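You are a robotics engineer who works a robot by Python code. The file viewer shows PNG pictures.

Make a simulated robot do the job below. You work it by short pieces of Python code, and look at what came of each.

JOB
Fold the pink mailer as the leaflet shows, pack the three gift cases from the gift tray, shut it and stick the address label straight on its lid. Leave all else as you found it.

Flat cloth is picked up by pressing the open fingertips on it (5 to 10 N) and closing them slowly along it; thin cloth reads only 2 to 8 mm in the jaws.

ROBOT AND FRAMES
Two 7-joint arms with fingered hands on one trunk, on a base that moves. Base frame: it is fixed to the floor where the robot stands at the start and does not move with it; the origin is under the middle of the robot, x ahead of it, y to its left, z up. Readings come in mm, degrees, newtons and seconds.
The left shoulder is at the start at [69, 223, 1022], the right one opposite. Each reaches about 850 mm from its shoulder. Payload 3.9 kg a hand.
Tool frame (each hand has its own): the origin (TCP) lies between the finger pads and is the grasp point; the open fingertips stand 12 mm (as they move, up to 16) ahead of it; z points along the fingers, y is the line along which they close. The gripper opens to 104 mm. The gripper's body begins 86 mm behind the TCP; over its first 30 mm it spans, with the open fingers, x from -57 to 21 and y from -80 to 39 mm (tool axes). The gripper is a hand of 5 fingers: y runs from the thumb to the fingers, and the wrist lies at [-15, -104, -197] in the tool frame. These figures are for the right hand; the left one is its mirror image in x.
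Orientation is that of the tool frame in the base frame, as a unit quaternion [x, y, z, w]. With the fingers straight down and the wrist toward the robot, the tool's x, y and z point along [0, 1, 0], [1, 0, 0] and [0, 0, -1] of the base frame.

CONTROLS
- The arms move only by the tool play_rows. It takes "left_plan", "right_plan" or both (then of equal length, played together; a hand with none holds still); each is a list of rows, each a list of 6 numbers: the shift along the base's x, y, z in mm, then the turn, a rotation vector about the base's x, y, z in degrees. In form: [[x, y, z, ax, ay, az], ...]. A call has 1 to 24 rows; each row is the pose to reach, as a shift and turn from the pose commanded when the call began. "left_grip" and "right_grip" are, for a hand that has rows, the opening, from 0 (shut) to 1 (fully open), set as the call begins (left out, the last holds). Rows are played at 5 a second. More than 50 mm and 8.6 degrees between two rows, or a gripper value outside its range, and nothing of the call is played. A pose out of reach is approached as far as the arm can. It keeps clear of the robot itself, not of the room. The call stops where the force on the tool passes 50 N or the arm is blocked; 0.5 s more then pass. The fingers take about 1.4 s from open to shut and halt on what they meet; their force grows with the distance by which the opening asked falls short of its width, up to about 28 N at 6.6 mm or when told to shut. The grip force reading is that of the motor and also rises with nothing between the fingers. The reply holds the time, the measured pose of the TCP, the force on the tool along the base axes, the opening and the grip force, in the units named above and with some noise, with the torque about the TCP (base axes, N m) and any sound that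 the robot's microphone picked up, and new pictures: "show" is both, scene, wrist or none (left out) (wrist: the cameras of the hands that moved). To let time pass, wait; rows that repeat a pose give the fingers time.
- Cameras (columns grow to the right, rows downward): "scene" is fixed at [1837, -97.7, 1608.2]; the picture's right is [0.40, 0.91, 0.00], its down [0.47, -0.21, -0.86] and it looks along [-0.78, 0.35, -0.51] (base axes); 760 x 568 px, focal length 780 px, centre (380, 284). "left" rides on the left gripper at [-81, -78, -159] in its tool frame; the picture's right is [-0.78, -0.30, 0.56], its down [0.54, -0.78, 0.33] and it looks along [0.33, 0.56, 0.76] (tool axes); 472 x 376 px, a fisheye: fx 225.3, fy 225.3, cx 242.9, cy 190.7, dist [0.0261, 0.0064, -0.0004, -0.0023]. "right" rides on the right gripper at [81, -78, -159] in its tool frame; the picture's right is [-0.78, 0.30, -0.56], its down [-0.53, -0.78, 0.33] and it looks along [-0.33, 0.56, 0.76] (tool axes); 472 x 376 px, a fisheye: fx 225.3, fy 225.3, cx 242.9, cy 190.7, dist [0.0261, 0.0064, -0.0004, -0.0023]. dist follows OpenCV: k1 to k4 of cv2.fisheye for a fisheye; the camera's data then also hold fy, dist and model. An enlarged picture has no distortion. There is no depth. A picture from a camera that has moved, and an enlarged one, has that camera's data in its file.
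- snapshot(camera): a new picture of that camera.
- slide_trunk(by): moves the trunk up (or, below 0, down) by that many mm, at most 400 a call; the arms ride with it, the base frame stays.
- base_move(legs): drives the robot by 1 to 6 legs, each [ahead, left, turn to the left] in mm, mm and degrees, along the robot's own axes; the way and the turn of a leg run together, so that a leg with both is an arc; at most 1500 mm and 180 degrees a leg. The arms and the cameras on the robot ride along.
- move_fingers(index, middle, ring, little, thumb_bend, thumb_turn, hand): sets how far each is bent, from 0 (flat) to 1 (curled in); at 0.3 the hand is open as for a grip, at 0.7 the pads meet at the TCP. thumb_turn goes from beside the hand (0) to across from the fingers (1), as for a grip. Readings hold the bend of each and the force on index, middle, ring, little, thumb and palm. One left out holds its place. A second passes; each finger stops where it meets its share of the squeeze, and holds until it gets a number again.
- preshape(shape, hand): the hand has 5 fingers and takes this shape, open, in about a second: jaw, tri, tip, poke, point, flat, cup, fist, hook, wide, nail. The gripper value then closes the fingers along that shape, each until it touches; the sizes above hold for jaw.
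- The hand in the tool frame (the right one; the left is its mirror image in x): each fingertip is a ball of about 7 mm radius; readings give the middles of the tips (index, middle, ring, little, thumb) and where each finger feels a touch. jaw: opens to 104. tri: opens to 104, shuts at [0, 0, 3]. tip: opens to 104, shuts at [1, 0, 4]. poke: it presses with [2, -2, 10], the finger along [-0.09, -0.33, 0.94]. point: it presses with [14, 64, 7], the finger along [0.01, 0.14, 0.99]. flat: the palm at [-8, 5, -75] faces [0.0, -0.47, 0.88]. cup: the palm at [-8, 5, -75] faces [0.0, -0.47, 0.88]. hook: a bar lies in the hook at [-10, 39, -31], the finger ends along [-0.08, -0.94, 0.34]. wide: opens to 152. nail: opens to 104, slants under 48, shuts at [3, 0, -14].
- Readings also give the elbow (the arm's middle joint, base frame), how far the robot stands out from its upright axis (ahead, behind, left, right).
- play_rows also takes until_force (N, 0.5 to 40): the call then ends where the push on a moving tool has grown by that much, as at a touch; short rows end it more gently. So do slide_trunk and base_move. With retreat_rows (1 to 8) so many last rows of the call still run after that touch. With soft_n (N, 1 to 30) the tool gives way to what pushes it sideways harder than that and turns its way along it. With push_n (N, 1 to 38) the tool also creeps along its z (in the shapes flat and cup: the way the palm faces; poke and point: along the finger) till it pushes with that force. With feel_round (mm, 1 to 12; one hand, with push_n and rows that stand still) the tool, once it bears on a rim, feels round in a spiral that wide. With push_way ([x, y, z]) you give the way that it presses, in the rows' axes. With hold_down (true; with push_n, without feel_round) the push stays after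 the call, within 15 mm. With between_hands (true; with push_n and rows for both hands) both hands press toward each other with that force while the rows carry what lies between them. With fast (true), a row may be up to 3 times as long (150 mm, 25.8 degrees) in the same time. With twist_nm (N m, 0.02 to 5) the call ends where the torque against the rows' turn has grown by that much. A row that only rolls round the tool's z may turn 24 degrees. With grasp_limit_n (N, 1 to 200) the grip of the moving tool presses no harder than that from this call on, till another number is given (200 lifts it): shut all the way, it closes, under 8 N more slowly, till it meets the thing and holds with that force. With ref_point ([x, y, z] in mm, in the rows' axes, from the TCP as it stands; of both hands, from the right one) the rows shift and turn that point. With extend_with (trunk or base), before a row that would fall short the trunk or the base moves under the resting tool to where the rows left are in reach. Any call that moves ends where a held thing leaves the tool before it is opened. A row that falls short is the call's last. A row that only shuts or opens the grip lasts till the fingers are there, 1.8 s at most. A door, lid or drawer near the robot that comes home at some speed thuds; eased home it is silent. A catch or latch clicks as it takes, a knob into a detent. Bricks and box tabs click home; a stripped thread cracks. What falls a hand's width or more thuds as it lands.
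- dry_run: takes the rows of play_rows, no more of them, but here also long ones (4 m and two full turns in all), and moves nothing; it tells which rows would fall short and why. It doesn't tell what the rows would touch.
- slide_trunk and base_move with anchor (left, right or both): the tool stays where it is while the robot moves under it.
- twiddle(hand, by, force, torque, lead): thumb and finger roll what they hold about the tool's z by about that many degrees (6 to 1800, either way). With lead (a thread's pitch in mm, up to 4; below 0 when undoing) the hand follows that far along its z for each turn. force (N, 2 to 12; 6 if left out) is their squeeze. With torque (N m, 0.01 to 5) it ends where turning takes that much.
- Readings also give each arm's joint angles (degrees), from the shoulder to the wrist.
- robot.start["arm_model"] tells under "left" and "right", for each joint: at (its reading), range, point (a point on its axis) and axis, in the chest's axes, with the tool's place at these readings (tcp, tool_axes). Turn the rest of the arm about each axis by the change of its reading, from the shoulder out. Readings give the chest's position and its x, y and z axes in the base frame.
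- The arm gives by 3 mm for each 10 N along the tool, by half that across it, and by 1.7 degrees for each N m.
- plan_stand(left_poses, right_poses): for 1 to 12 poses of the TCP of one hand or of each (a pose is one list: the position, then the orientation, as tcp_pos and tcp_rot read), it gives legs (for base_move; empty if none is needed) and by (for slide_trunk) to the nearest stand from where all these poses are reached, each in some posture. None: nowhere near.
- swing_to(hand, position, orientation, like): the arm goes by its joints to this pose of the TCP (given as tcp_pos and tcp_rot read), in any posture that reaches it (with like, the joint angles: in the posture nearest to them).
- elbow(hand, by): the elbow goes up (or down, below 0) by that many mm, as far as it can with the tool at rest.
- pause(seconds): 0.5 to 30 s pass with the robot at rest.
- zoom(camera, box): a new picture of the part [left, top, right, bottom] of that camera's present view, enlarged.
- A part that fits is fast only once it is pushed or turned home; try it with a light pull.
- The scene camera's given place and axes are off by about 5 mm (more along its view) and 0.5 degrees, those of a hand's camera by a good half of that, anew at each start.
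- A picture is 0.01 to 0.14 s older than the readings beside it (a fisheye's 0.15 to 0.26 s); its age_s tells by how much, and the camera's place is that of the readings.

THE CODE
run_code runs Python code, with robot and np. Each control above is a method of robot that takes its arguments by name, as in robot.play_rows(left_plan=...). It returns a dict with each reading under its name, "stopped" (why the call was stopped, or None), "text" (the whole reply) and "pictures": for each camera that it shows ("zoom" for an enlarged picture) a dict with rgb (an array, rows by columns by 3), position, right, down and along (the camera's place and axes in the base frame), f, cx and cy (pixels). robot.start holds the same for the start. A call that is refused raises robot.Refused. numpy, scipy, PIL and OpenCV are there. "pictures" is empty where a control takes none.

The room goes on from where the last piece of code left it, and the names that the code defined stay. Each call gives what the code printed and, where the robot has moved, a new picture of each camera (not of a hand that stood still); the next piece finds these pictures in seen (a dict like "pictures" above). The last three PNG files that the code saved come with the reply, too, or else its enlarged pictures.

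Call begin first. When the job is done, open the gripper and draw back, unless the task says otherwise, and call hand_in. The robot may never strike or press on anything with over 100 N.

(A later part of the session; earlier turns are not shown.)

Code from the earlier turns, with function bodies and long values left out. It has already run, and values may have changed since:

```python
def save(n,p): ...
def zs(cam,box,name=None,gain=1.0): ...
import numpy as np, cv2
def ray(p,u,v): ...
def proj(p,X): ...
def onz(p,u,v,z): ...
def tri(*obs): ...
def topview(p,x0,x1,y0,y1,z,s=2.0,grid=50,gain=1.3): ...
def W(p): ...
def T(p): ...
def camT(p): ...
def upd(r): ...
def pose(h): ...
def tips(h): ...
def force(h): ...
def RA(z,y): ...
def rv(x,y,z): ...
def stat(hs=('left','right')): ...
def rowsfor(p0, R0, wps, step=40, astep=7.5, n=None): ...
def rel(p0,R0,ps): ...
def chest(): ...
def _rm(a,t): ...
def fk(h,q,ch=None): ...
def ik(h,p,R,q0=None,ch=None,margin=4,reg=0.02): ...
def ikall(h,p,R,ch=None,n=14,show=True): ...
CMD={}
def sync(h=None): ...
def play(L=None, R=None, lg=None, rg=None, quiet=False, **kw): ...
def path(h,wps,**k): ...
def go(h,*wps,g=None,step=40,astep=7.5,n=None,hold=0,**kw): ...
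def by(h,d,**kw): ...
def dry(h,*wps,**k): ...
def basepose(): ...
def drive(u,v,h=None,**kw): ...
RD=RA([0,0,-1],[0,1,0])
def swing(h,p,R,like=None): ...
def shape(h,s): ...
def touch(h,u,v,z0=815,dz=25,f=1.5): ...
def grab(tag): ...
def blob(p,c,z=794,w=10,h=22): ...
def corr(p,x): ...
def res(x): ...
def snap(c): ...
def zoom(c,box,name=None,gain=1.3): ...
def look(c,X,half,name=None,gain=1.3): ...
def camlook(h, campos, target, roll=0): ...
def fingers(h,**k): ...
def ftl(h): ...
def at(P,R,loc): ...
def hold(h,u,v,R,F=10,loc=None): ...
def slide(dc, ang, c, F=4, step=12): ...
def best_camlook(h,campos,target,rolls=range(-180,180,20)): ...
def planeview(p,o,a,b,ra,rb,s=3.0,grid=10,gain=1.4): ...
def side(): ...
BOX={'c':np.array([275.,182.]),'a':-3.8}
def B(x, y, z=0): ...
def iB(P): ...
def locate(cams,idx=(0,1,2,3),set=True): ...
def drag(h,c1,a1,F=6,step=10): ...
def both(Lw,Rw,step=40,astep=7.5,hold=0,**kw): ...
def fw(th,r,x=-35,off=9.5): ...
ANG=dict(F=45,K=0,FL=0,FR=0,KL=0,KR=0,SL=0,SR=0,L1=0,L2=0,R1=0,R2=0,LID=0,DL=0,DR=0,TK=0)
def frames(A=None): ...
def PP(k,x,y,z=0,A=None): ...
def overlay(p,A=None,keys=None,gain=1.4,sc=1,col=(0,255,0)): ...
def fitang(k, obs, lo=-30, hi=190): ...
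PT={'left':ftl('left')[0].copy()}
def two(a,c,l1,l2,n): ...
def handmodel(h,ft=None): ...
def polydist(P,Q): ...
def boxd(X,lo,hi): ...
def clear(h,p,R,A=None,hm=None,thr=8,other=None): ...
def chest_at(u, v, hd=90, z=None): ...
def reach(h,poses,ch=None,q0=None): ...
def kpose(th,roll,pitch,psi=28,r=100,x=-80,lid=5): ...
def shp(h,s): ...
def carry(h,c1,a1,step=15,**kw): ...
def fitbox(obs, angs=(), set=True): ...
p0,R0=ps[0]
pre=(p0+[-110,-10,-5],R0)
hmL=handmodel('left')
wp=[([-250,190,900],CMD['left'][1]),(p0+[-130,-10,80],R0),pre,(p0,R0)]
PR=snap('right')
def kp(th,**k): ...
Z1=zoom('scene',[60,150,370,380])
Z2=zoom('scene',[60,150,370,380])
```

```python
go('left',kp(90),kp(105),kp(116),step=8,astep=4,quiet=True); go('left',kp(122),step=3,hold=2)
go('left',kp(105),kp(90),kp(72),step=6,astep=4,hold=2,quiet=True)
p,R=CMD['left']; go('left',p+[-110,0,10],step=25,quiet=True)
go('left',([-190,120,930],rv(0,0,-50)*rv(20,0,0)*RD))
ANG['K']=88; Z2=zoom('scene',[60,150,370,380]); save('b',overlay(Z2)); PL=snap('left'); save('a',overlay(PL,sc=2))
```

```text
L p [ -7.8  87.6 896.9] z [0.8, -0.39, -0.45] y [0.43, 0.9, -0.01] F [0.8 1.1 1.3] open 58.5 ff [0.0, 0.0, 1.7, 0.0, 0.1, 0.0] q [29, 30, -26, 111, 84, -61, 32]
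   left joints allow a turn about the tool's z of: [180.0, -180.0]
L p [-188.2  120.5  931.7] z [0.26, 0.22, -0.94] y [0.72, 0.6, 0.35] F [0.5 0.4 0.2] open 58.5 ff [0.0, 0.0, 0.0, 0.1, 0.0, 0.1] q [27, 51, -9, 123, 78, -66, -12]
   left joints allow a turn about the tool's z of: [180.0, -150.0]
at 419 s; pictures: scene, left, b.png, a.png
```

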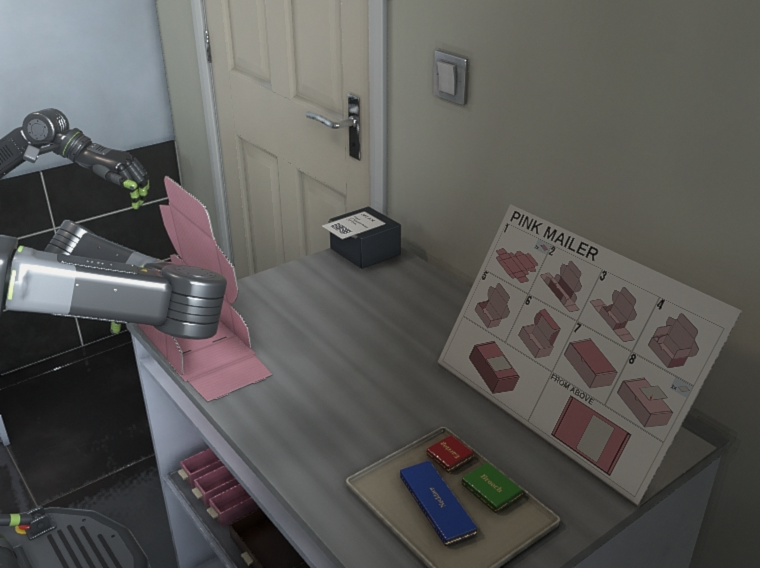

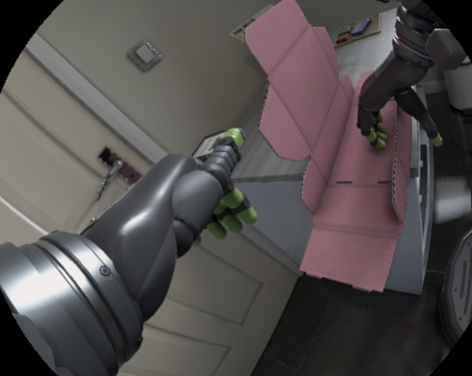

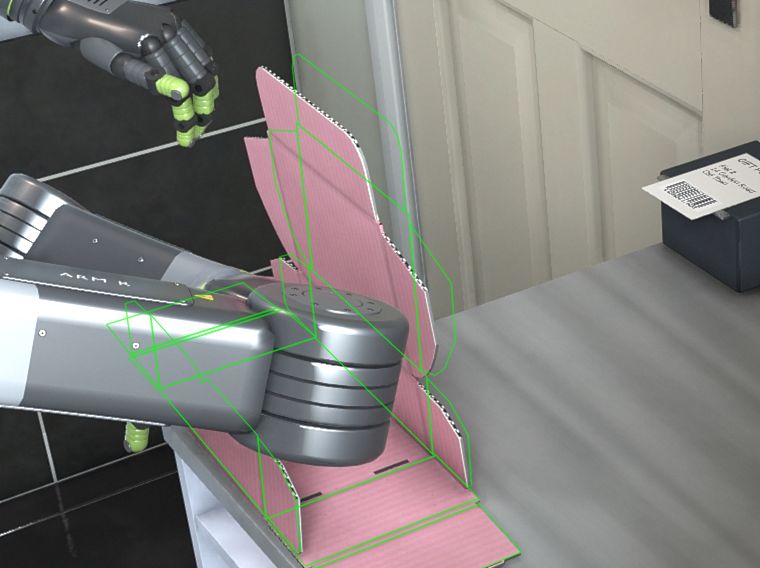

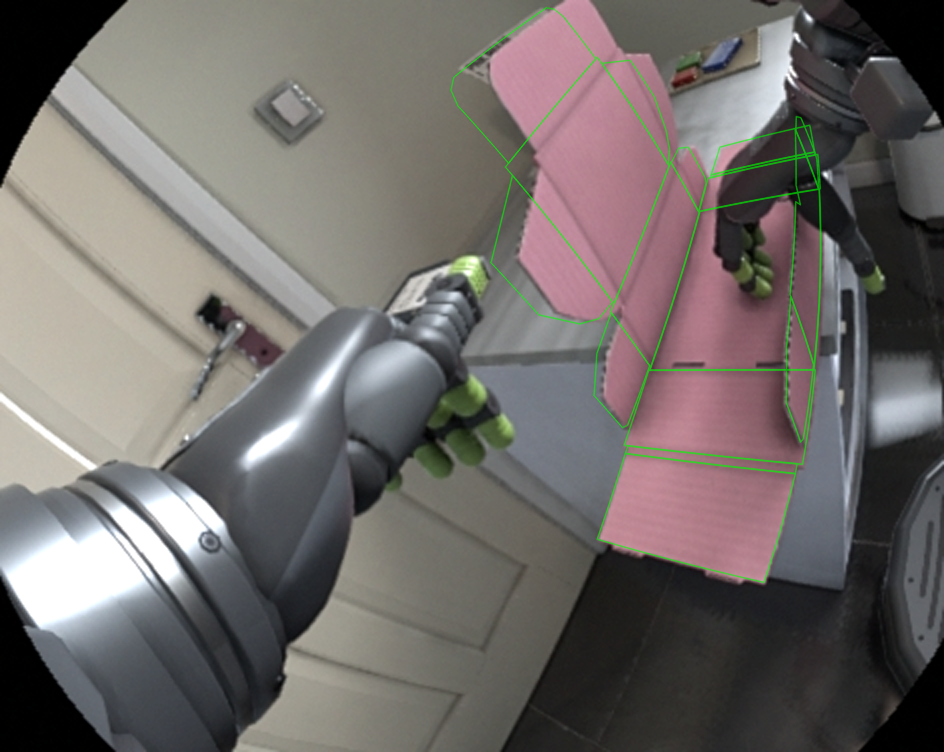

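```python
fitbox([(PL,688/2,365/2,'B',-101,35),(PL,770/2,365/2,'B',-101,-35),(Z2,391,467,'B',101,35),(Z2,246,138,'DL',101,60),(PL,520/2,257/2,'DL',55,60),(Z2,466,486,'KR',-5,62),(Z2,460,437,'KR',-50,62)],angs=('K','LID'))
shape('left','point'); upd(robot.pause(seconds=0.8)); PT['left']=ftl('left')[0].copy(); hmL=handmodel('left'); print(PT)
Rp=rv(0,0,BOX['a']-72)*rv(15,0,0)*RD
def kb(th,r=100,x=-80): return at(PP('LID',x,r-68,8.5,{**ANG,'K':th,'LID':0}),Rp,PT['left'])
oth=(handmodel('right'),*pose('right'))
for th in(108,96,78): print(th,clear('left',*kb(th),{'K':min(th,96)},hmL,other=oth))
dry('left',kb(108),kb(78))
```

```text
fit [74.1 83.2 -3.5 89.3  9.7] res [-2.4 -2.  -1.1 -1.5 -0.6  1.2  5.  -0.3 15.3 27.   1.1  5.5  2.2  2.8]
{'left': array([-14. ,  63.6,   0. ])}
108 {'LID:idx': 4, 'DL:mid': -9, 'DL:ring': -9, 'DL:lit': 3, 'DL:palm': -13, 'DL:ringD': 5, 'DL:idx': 4}
96 {'LID:idx': -7, 'LID:idxD': -8, 'DL:mid': -6, 'DL:midD': -4, 'DL:palm': -12, 'DL:idx': -3, 'DL:thD': 4, 'DL:th': 6, 'DL:idxD': 7}
78 {'LID:idx': -7, 'LID:idxD': -6, 'DL:mid': -9, 'DL:ring': 3, 'DL:midD': -3, 'DL:palm': -13, 'DL:ringD': 6, 'DL:idx': -4, 'DL:idxD': 7}
every row is in reach
at 420 s; pictures: scene, left
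```

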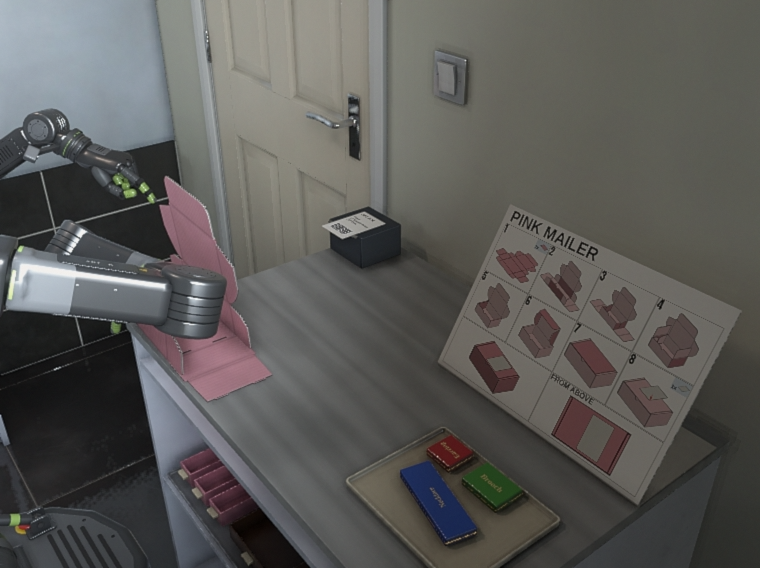

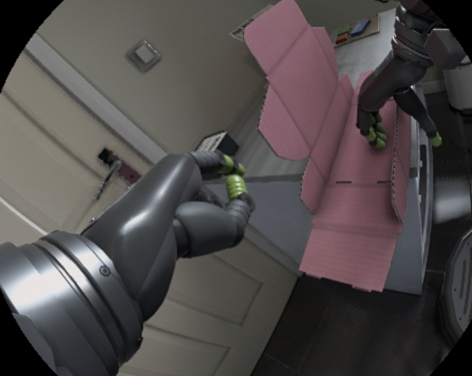

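```python
BOX['c']=np.array([73,83.]);BOX['a']=-1.8;ANG['K']=96;ANG['LID']=0
fitbox([(PL,688/2,365/2,'B',-101,35),(PL,770/2,365/2,'B',-101,-35),(Z2,391,467,'B',101,35),(Z2,246,138,'DL',101,60),(PL,520/2,257/2,'DL',101,60),(Z2,466,486,'KR',-5,62),(Z2,460,437,'KR',-50,62)],angs=('K','LID'))
Rp=rv(0,0,BOX['a']-38)*rv(20,0,0)*RD
def kb(th,r=135,x=-120): return at(PP('LID',x,r-68,8.5,{**ANG,'K':th,'LID':0}),Rp,PT['left'])
for th in(108,96,78): print(th,clear('left',*kb(th),{'K':min(th,96),'LID':0},hmL,other=oth))
w=kb(110); wp=[(w[0]+[-50,-10,0],Rp),w]
for p,R in path('left',wp):
    c=clear('left',p,R,{},hmL,thr=10,other=oth)
    if c: print(p,c)
dry('left',*wp,kb(78))
```

```text
fit [71.7 82.4 -2.4 91.3  6.5] res [-1.4 -0.5  0.5 -0.6 -1.2 -1.1 -1.5 -0.8 -1.8  0.4  1.3  2.4  0.4  0.5]
108 {}
96 {'DL:idx': -1, 'DL:idxD': 0}
78 {'DL:idx': 4, 'DL:idxD': 0}
every row is in reach
at 420 s; pictures: scene
```

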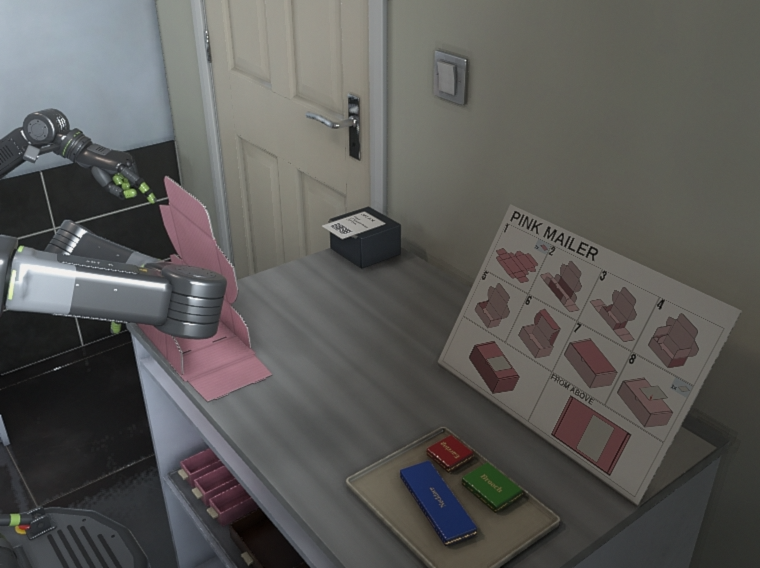

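```python
Rp=rv(0,0,BOX['a']-38)*rv(35,0,0)*RD
w=kb(110); wp=[(w[0]+[-50,-10,0],Rp),w]
for p,R in path('left',wp):
    c=clear('left',p,R,{},hmL,thr=10,other=oth)
    if c: print(p,c)
go('left',*wp,quiet=True)
for th in(96,90,84,78):
    rr=go('left',kb(th),step=5,hold=1,quiet=True); print(th,rr['left_finger forces'][0],iB(tips('left')[0]))
go('left',kb(90),kb(108),step=5,quiet=True); upd(robot.pause(seconds=1))
ANG['K']=90;ANG['LID']=0; Z2=zoom('scene',[60,150,370,380]); save('b',overlay(Z2)); PL=snap('left'); save('a',overlay(PL,sc=2))
```

```text
96 0.0 [-118.4   41.4  137.2]
90 0.1 [-117.8   56.7  138.8]
84 0.2 [-118.1   71.5  137.9]
78 0.4 [-117.4   83.8  137.2]
at 432 s; pictures: scene, left, b.png, a.png
```

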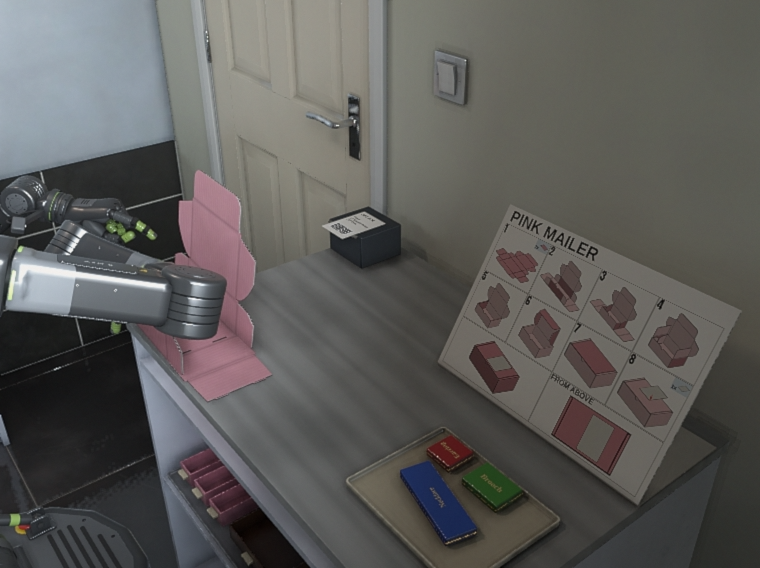

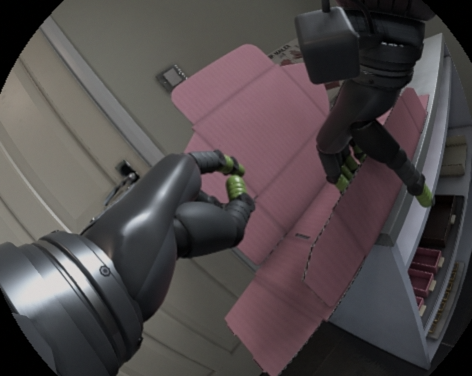

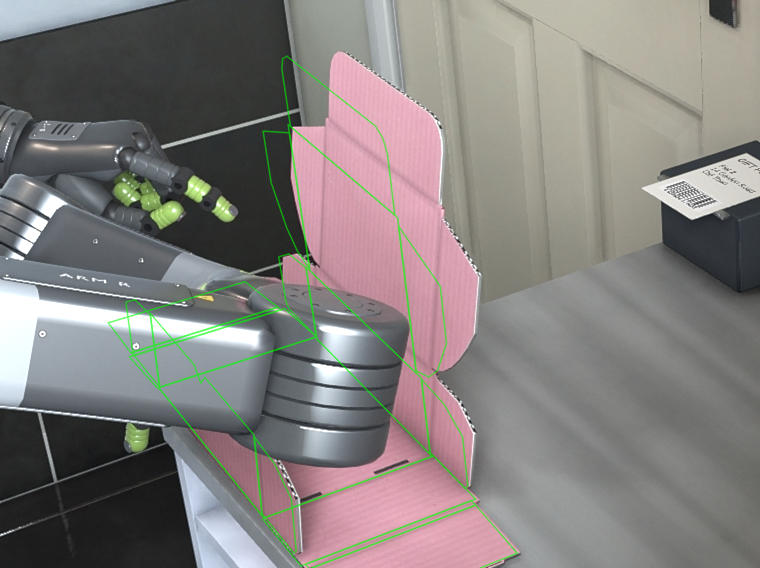

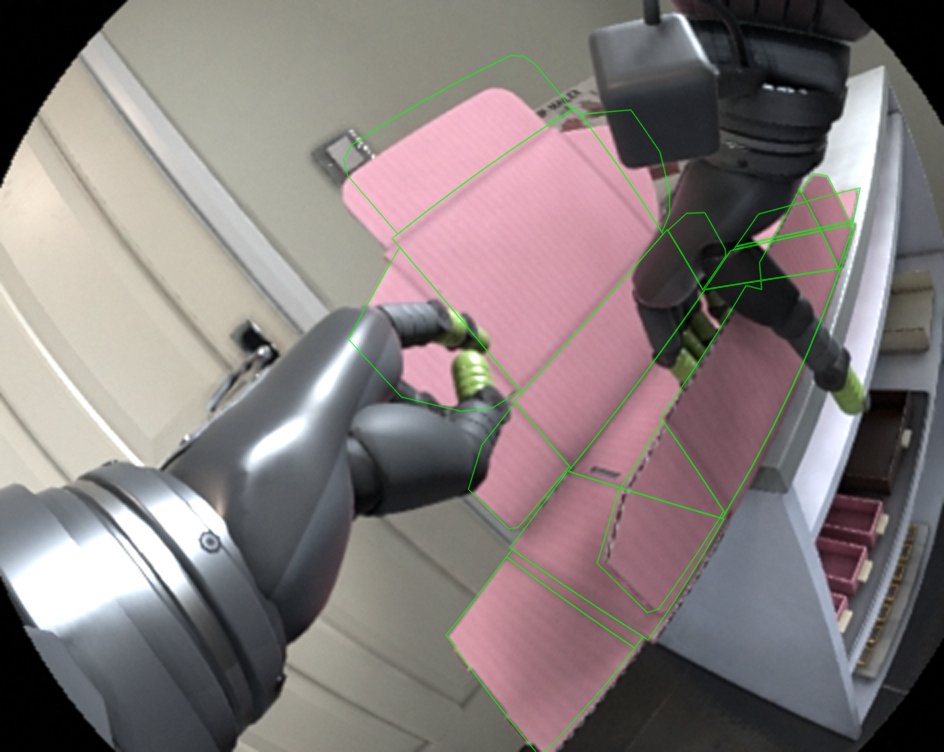

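```python
ANG['K']=80;ANG['LID']=-1;ANG['F']=93
def earp(k,phi,yaw,tilt=20,r=47,z=34,off=8.5,h=None,A=None):
    h=h or ('left' if k[1]=='L' else 'right'); s=-1 if k in('FL','KR') else 1
    R=rv(0,0,BOX['a']+yaw)*rv(tilt,0,0)*RD
    return at(PP(k,s*z,r,-off,{**ANG,**(A or {}),k:phi}),R,PT[h])
oth=(handmodel('right'),*pose('right'))
FLp=[(f,earp('FL',f,np.interp(f,[0,125],[-45,-92]))) for f in(-25,0,20,40,60,80,100,115,125,132)]
for f,w in FLp: print(f,iB(w[0]+w[1].apply(PT['left'])),clear('left',*w,{'FL':max(f,0)},hmL,other=oth))
w0=FLp[0][1]; wp=[(CMD['left'][0]+[-60,-60,0],CMD['left'][1]),(w0[0]+[-20,-10,70],w0[1]),w0]
for p,R in path('left',wp):
    c=clear('left',p,R,{},hmL,thr=10,other=oth)
    if c: print(p,c)
reach('left',wp+[w for f,w in FLp[1::2]]);
```

```text
-25 [-143.5  -92.2   36.9] {}
0 [-151.5  -73.2   35.9] {'FL:idx': 1, 'FL:idxD': 0}
20 [-151.6  -56.6   35. ] {'FL:idx': 2, 'FL:idxD': 0}
40 [-146.   -41.1   34.2] {'FL:idx': 2, 'FL:idxD': 0}
60 [-135.4  -28.3   33.5] {'FL:idx': 2, 'FL:idxD': 0}
80 [-121.   -20.    33.1] {'FL:idx': 2, 'FL:idxD': 0}
100 [-104.7  -17.    33. ] {'FL:idx': 2, 'FL:idxD': 0}
115 [-92.3 -18.6  33. ] {'FL:idx': 2, 'FL:idxD': 0}
125 [-84.5 -21.4  33.2] {'FL:idx': 2, 'FL:idxD': 0}
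132 [-79.4 -24.2  33.3] {'FL:idx': 2, 'FL:idxD': 0}
   [-15, 28, 13, 140, 71, -54, -30] 13.7 4.0 elbow [-368. -376.  837.]
   [-7, 28, 16, 140, 77, -80, -26] 31.2 9.7 elbow [-371. -336.  830.]
   [-15, 10, 11, 140, 58, -79, -40] 13.2 3.5 elbow [-273. -388.  805.]
   [-12, 7, 12, 140, 54, -83, -40] 4.5 1.1 elbow [-255. -370.  797.]
   [3, 13, 9, 127, 64, -90, -46] 0.0 0.0 elbow [-287. -289.  794.]
   [16, 14, 2, 113, 69, -96, -54] 0.0 0.0 elbow [-289. -217.  804.]
   [24, 12, -5, 102, 73, -101, -61] 0.0 0.0 elbow [-277. -170.  817.]
   [26, 11, -7, 100, 73, -102, -62] 0.0 0.0 elbow [-271. -161.  820.]
at 432 s; pictures: none, as the robot has not moved
```

```python
go('left',CMD['left'][0]+[-70,0,20],quiet=True)
sync('right'); by('right',[0,0,14],step=7,quiet=True)
drive(45,-440,anchor='right')
r=upd(robot.slide_trunk(by=60,anchor='right')); sync(); stat(); print(chest()[0],iB(tips('right')))
PL=snap('left'); save('a',overlay(PL,sc=2))
wp=[(w0[0]+[-20,-10,70],w0[1]),w0]
reach('left',wp+[w for f,w in FLp[1::2]]);
```

```text
base [  40.5 -440.4   90.2] None [537.0, 401.0, 531.0, 373.0]
L p [-129.1  -35.7  964.7] z [0.37, 0.44, -0.82] y [0.53, 0.62, 0.57] F [-0.7  0.2 -0.8] open 96.2 ff [0.0, 0.0, 0.0, 0.0, 0.0, 0.0] q [0, 58, -10, 135, 55, -32, 5]
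R p [ 44.5  37.4 806.6] z [-0.0, 0.0, -1.0] y [0.03, 1.0, 0.0] F [-1.4 -0.4  0.5] open 74.3 ff [0.1, 0.3, 0.1, 0.0, 0.1, 0.0] q [72, 19, -98, 99, 31, -79, 93]
[  40.8 -457.1 1178.1] [[ -31.2  -21.    12.1]
 [ -14.6  -18.9   10.8]
 [   3.4  -18.6   15.3]
 [  17.6  -15.3   27. ]
 [ -29.  -109.9   15.8]]
   [7, 59, -21, 124, 67, -40, -13] 0.0 0.0 elbow [-460. -389. 1006.]
   [7, 51, -27, 116, 62, -35, -19] 0.0 0.0 elbow [-429. -387.  965.]
   [10, 50, -28, 112, 66, -36, -23] 0.0 0.0 elbow [-427. -374.  964.]
   [23, 41, -28, 93, 88, -53, -54] 0.0 0.0 elbow [-391. -316.  948.]
   [36, 32, -31, 74, 94, -68, -71] 0.0 0.0 elbow [-346. -248.  952.]
   [46, 24, -35, 58, 96, -79, -83] 0.0 0.0 elbow [-303. -198.  970.]
   [48, 22, -36, 55, 96, -82, -86] 0.0 0.0 elbow [-291. -188.  973.]
at 438 s; pictures: scene, left, a.png
```

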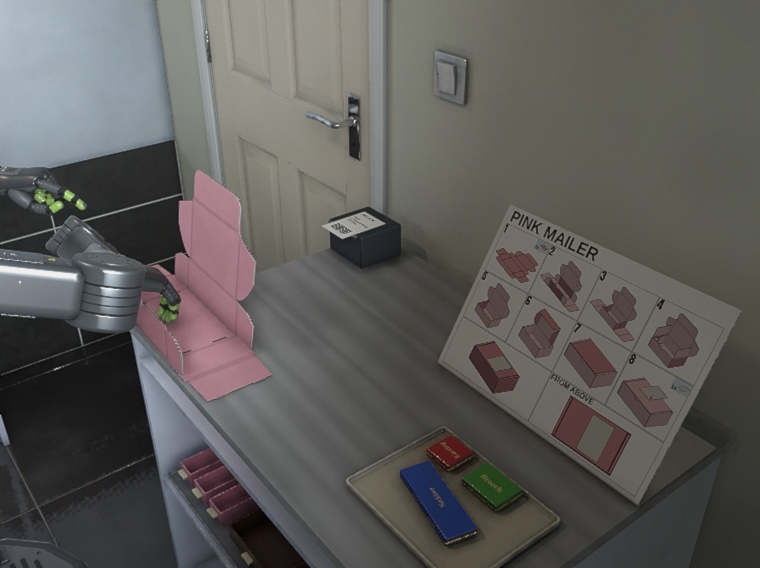

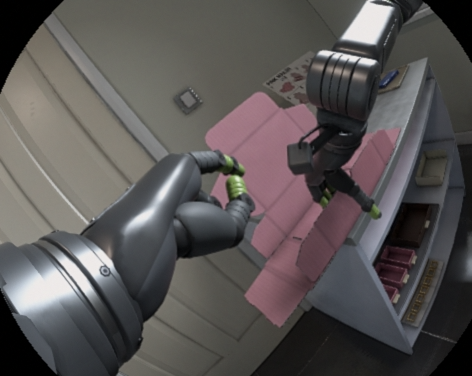

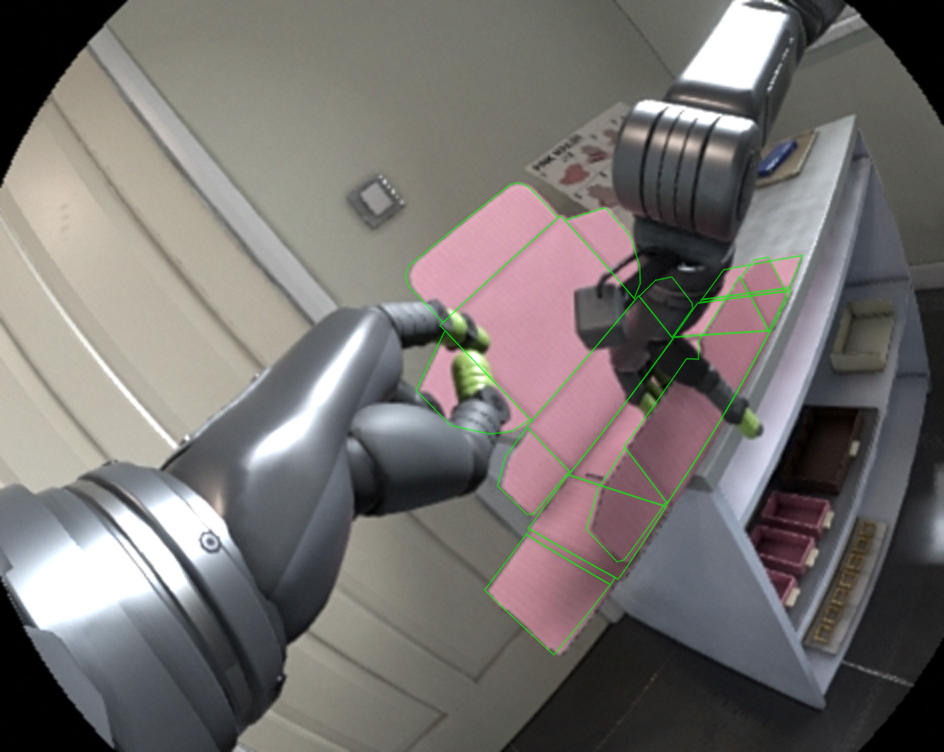

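```python
locR=ftl('right')[:2].mean(0)
hold('right',*B(-8,-12)[:2],rv(0,0,BOX['a'])*RD,F=15,loc=locR)
go('left',*wp,quiet=True)
for f,w in FLp[1:]:
    rr=go('left',w,step=6,astep=4,hold=1,quiet=True); print(f,iB(tips('left')[0]),rr['left_finger forces'],'R',force('right'))
    if max(rr['left_finger forces'])>4 or rr['stopped']: break
ANG['FL']=130; save('a',overlay(snap('right'),sc=2))
go('left',*[earp('FL',f,np.interp(f,[0,125],[-45,-92])) for f in(115,100,85,70)],step=6,astep=4,hold=2,quiet=True)
ANG['FL']=95; save('b',overlay(snap('right'),sc=2))
```

```text
R p [ 57.4  47.3 804. ] z [-0.0, 0.02, -1.0] y [0.04, 1.0, 0.02] F [-0.9  0.7 11.8] open 72.7 ff [4.4, 8.3, 0.0, 0.0, 0.0, 0.1] q [71, 21, -97, 99, 29, -77, 92]
   right joints allow a turn about the tool's z of: [70.0, -60.0]
[ 53.2  71.8 802.3]
0 [-150.9  -72.6   39.3] [0.1, 0.0, 0.1, 0.0, 0.0, 0.1] R [ 0.5  0.1 14.7]
20 [-151.4  -58.9   36.7] [1.1, 0.0, 0.1, 0.1, 0.0, 0.1] R [ 1.1 -0.5 15.8]
40 [-147.3  -43.4   37.9] [2.1, 0.1, 0.1, 0.0, 0.0, 0.0] R [ 0.9  0.2 15.2]
60 [-133.8  -28.9   37.8] [2.5, 0.0, 0.1, 0.1, 0.0, 0.0] R [ 1.   0.5 14.5]
80 [-120.1  -20.7   36.2] [0.5, 0.0, 0.1, 0.1, 0.0, 0.0] R [ 0.6  1.  15.3]
100 [-106.2  -17.7   35.9] [0.9, 0.1, 0.0, 0.0, 0.0, 0.1] R [ 0.6  1.3 15.8]
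115 [-93.3 -18.7  36.3] [0.8, 0.0, 0.1, 0.0, 0.0, 0.0] R [-0.1  0.8 14.3]
125 [-85.8 -21.1  35.1] [1.4, 0.1, 0.0, 0.0, 0.0, 0.0] R [ 1.  -1.1 14.7]
132 [-81.3 -24.2  35.4] [1.1, 0.0, 0.0, 0.0, 0.0, 0.0] R [ 1.5  0.6 15. ]
at 460 s; pictures: scene, right, left, a.png, b.png
```

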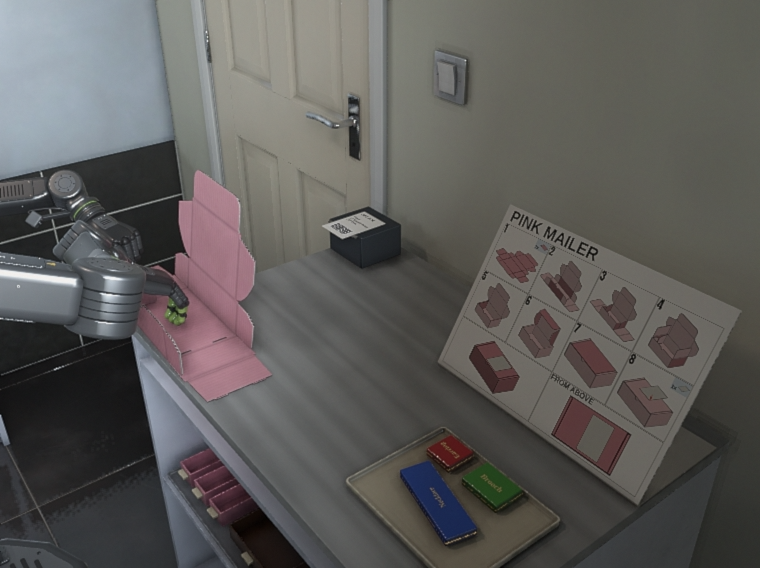

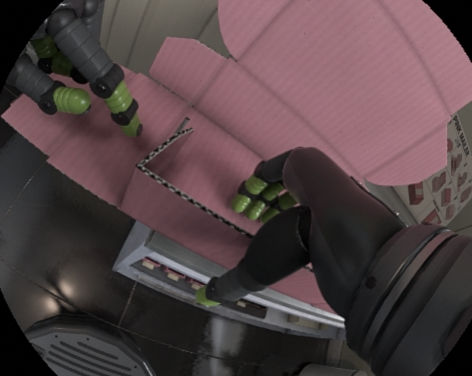

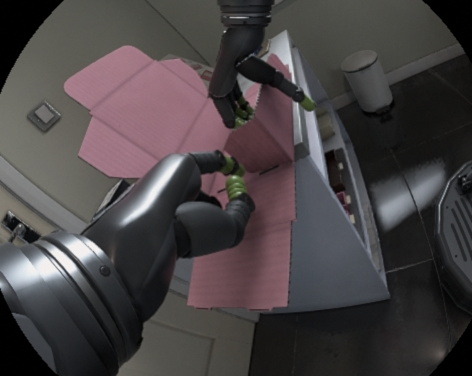

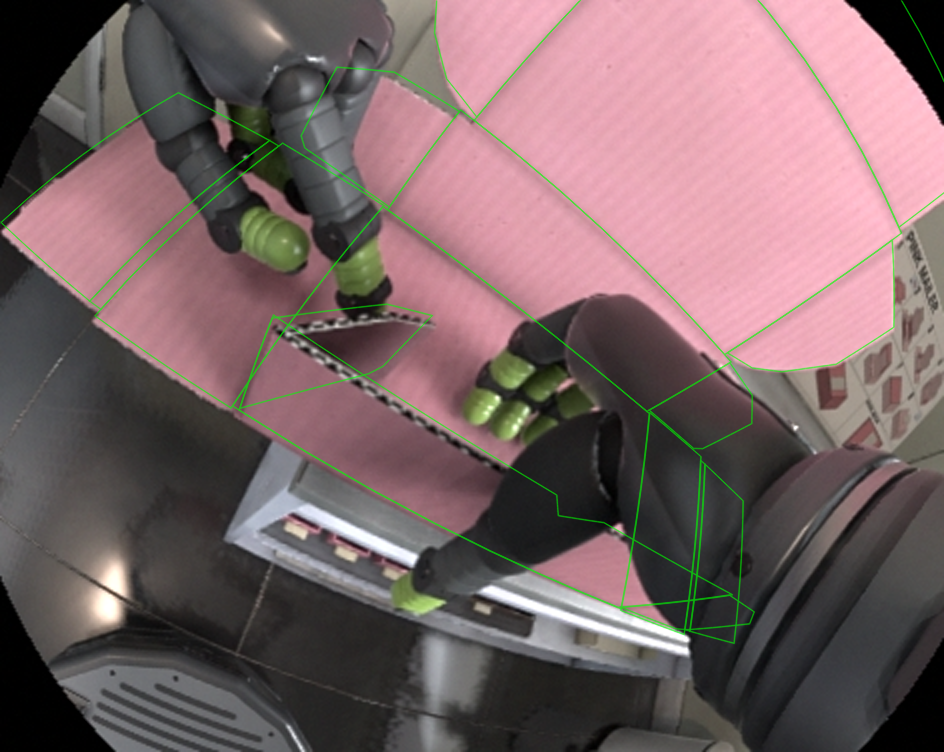

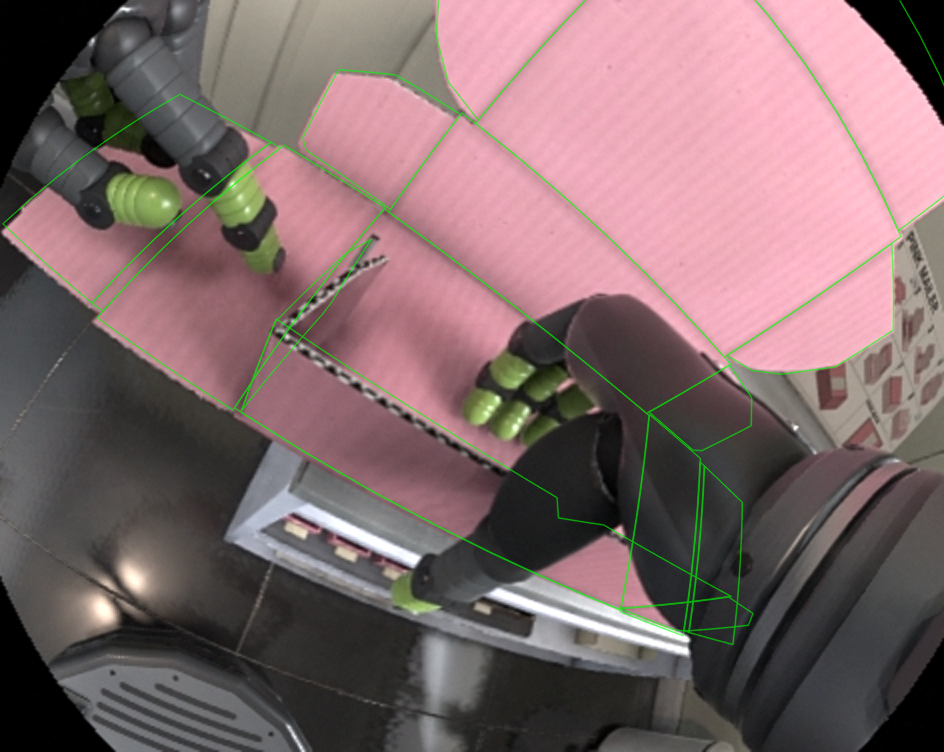

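```python
ANG['FL']=103;ANG['F']=90
oth=(handmodel('right'),*pose('right'))
def KLw(f,K):
    return earp('KL',f,np.interp(f,[0,120],[-82,-80]),tilt=28,A={'K':K},r=np.interp(f,[0,40],[52,47]))
KLp=[(f,K,KLw(f,K)) for f,K in((-20,80),(0,80),(5,88),(20,91),(40,91),(60,91),(80,91),(100,91),(112,91),(121,91))]
for f,K,w in KLp: print(f,iB(w[0]+w[1].apply(PT['left'])),clear('left',*w,{'KL':max(f,0),'K':K,'LID':0 if K<88 else 5},hmL,other=oth))
w0=KLp[0][2]; wp=[(CMD['left'][0]+[-50,0,15],CMD['left'][1]),(w0[0]+[-45,-10,15],w0[1]),w0]
for p,R in path('left',wp):
    c=clear('left',p,R,{},hmL,thr=10,other=oth)
    if c: print(p,c)
reach('left',wp+[w for f,K,w in KLp[1::2]],chest_at(20,-350,z=1150)); reach('right',[pose('right')],chest_at(20,-350,z=1150));
```

```text
-20 [-150.5   97.8   30.5] {}
0 [-156.5   80.8   33.5] {'KL:idx': -3, 'KL:idxD': -2}
5 [-156.4   71.7   35.3] {'KL:idx': 0, 'KL:idxD': 0}
20 [-153.9   57.    35.3] {'KL:idx': 2, 'KL:idxD': 0}
40 [-146.    42.2   35.1] {'KL:idx': 3, 'KL:idxD': 0}
60 [-135.4   29.5   34.9] {'KL:idx': 4, 'KL:idxD': 0}
80 [-121.    21.1   34.7] {'KL:idx': 5, 'KL:idxD': 0}
100 [-104.7   18.2   34.7] {'KL:idx': 4, 'KL:idxD': 0}
112 [-94.8  19.2  34.7] {'KL:idx': 4, 'KL:idxD': 0}
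121 [-87.6  21.2  34.7] {'KL:idx': 3, 'KL:idxD': 0}
   [23, 56, -31, 106, 103, -54, -59] 0.0 0.0 elbow [-468. -242.  972.]
   [47, 34, -33, 59, 110, -79, -87] 0.0 0.0 elbow [-376. -120.  954.]
   [47, 29, -35, 57, 108, -76, -86] 0.0 0.0 elbow [-351. -108.  946.]
   [44, 32, -34, 63, 109, -75, -84] 0.0 0.0 elbow [-366. -124.  941.]
   [40, 35, -33, 72, 109, -72, -81] 0.0 0.0 elbow [-382. -147.  935.]
   [34, 38, -33, 81, 108, -67, -77] 0.0 0.0 elbow [-393. -171.  926.]
   [33, 37, -35, 87, 105, -63, -72] 0.0 0.0 elbow [-389. -177.  919.]
   [33, 35, -36, 87, 103, -61, -70] 0.0 0.0 elbow [-382. -172.  916.]
   [72, 26, -98, 121, 26, -92, 100] 0.0 0.0 elbow [ 370.  -41. 1028.]
at 460 s; pictures: none, as the robot has not moved
```

```python
go('left',wp[0],quiet=True)
sync('right'); by('right',[0,0,16],step=8,quiet=True)
drive(20,-352,anchor='both')
r=upd(robot.slide_trunk(by=-28,anchor='both')); sync(); stat()
locR=ftl('right')[:2].mean(0)
hold('right',*B(-8,-12)[:2],rv(0,0,BOX['a'])*RD,F=15,loc=locR)
go('left',*wp[1:]); print(iB(tips('left')[0]))
save('a',overlay(snap('right'),sc=2)); save('b',overlay(snap('left'),sc=2))
```

```text
base [  19.1 -347.3   90.3] None [469.0, 372.0, 558.0, 414.0]
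L p [-167.3   59.6  819.4] z [0.33, 0.1, -0.94] y [0.9, 0.26, 0.34] F [-0.5  0.4  0.6] open 0.1 ff [0.0, 0.0, 0.1, 0.0, 0.0, 0.0] q [23, 55, -31, 105, 103, -54, -59]
R p [ 59.4  42.  812.3] z [0.0, 0.0, -1.0] y [0.04, 1.0, 0.0] F [-0.5 -0.2  0.5] open 70.9 ff [0.0, 0.0, 0.0, 0.0, 0.0, 0.0] q [72, 27, -98, 122, 28, -93, 100]
R p [ 58.8  48.8 803.1] z [-0.0, 0.01, -1.0] y [0.05, 1.0, 0.01] F [ 2.2  2.  13.2] open 70.2 ff [4.1, 8.9, 0.0, 0.1, 0.6, 0.1] q [71, 26, -98, 120, 26, -91, 100]
   right joints allow a turn about the tool's z of: [80.0, -70.0]
[ 53.6  71.  801.1]
L p [-131.1  195.4  793.1] z [0.47, 0.04, -0.88] y [0.88, 0.09, 0.47] F [-0.2  1.1 -0.2] open 0.1 ff [0.0, 0.1, 0.0, 0.0, 0.0, 0.0] q [48, 28, -35, 55, 108, -76, -87]
   left joints allow a turn about the tool's z of: [40.0, -250.0]
[-150.2   98.4   32.2]
at 472 s; pictures: scene, left, a.png, b.png
```

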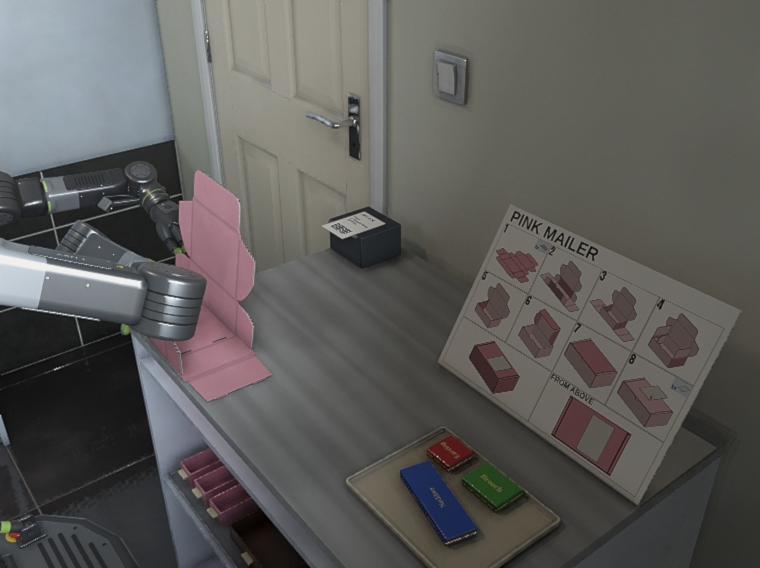

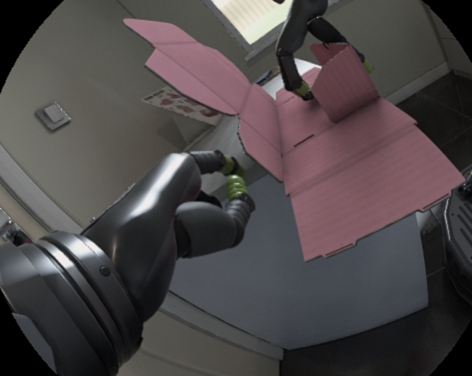

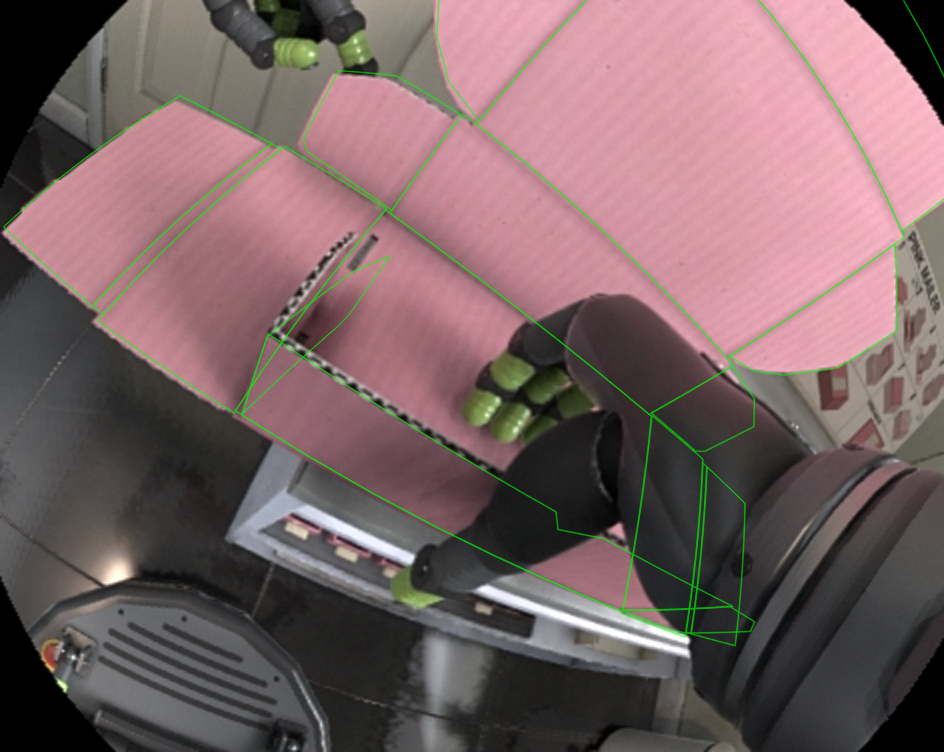

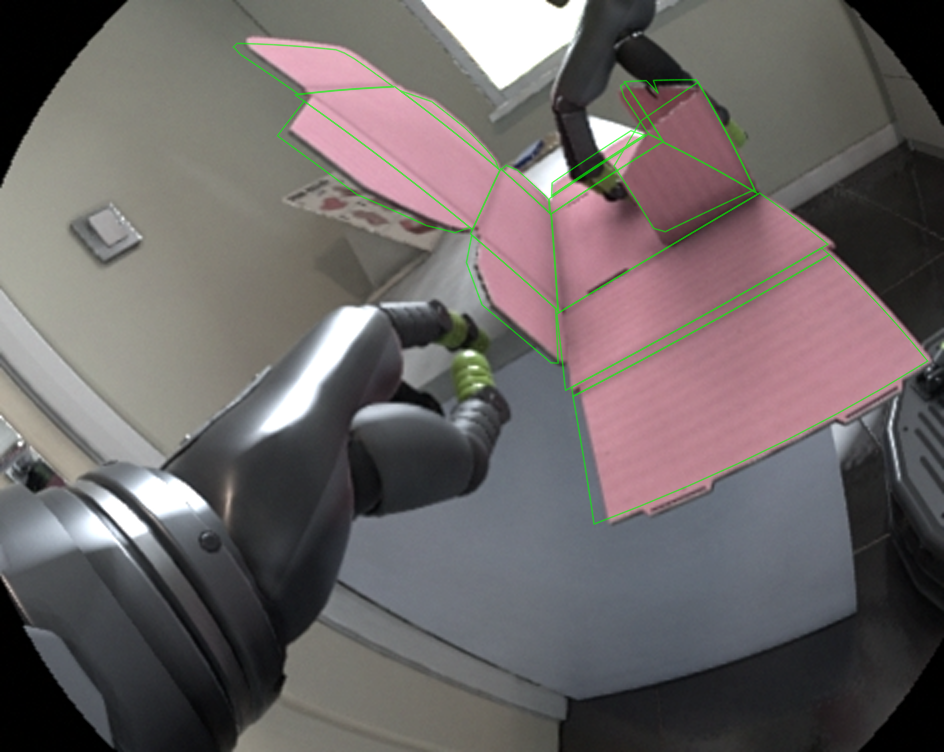

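```python
ANG['FL']=85
for f,K in((0,80),(5,88),(20,91),(40,91),(60,91),(80,91),(100,91),(115,91),(128,91)):
    rr=go('left',KLw(f,K),step=6,astep=4,hold=1,quiet=True); print(f,iB(tips('left')[0]),rr['left_finger forces'],'R',force('right'))
    if max(rr['left_finger forces'])>4.5 or rr['stopped']: break
ANG['KL']=128;ANG['K']=90; save('a',overlay(snap('right'),sc=2))
go('left',*[KLw(f,91) for f in(115,100,85,65)],step=6,astep=4,hold=2,quiet=True); upd(robot.pause(seconds=5))
ANG['KL']=95; save('b',overlay(snap('right'),sc=2))
```

```text
0 [-157.    80.    35.4] [0.0, 0.0, 0.0, 0.0, 0.0, 0.0] R [ 1.3 -0.1 15.1]
STOPPED: stopped in row 2 (right hand): the held thing left the tool; the commanded pose is now the measured one
L p [-137.7  178.4  795. ] z [0.47, 0.04, -0.88] y [0.88, 0.09, 0.47] F [-0.2  0.1  1. ] open 96.2 ff [0.0, 0.0, 0.0, 0.0, 0.0, 0.0] q [45, 32, -36, 62, 110, -74, -84]
   left joints allow a turn about the tool's z of: [90.0, -240.0] | stopped in row 2 (right hand): the held thing left the tool; the commanded pose is now the measured one
5 [-156.1   81.1   34.2] [0.0, 0.0, 0.0, 0.0, 0.0, 0.0] R [-1.4 -1.3 15.1]
at 485 s; pictures: scene, right, left, a.png, b.png
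```

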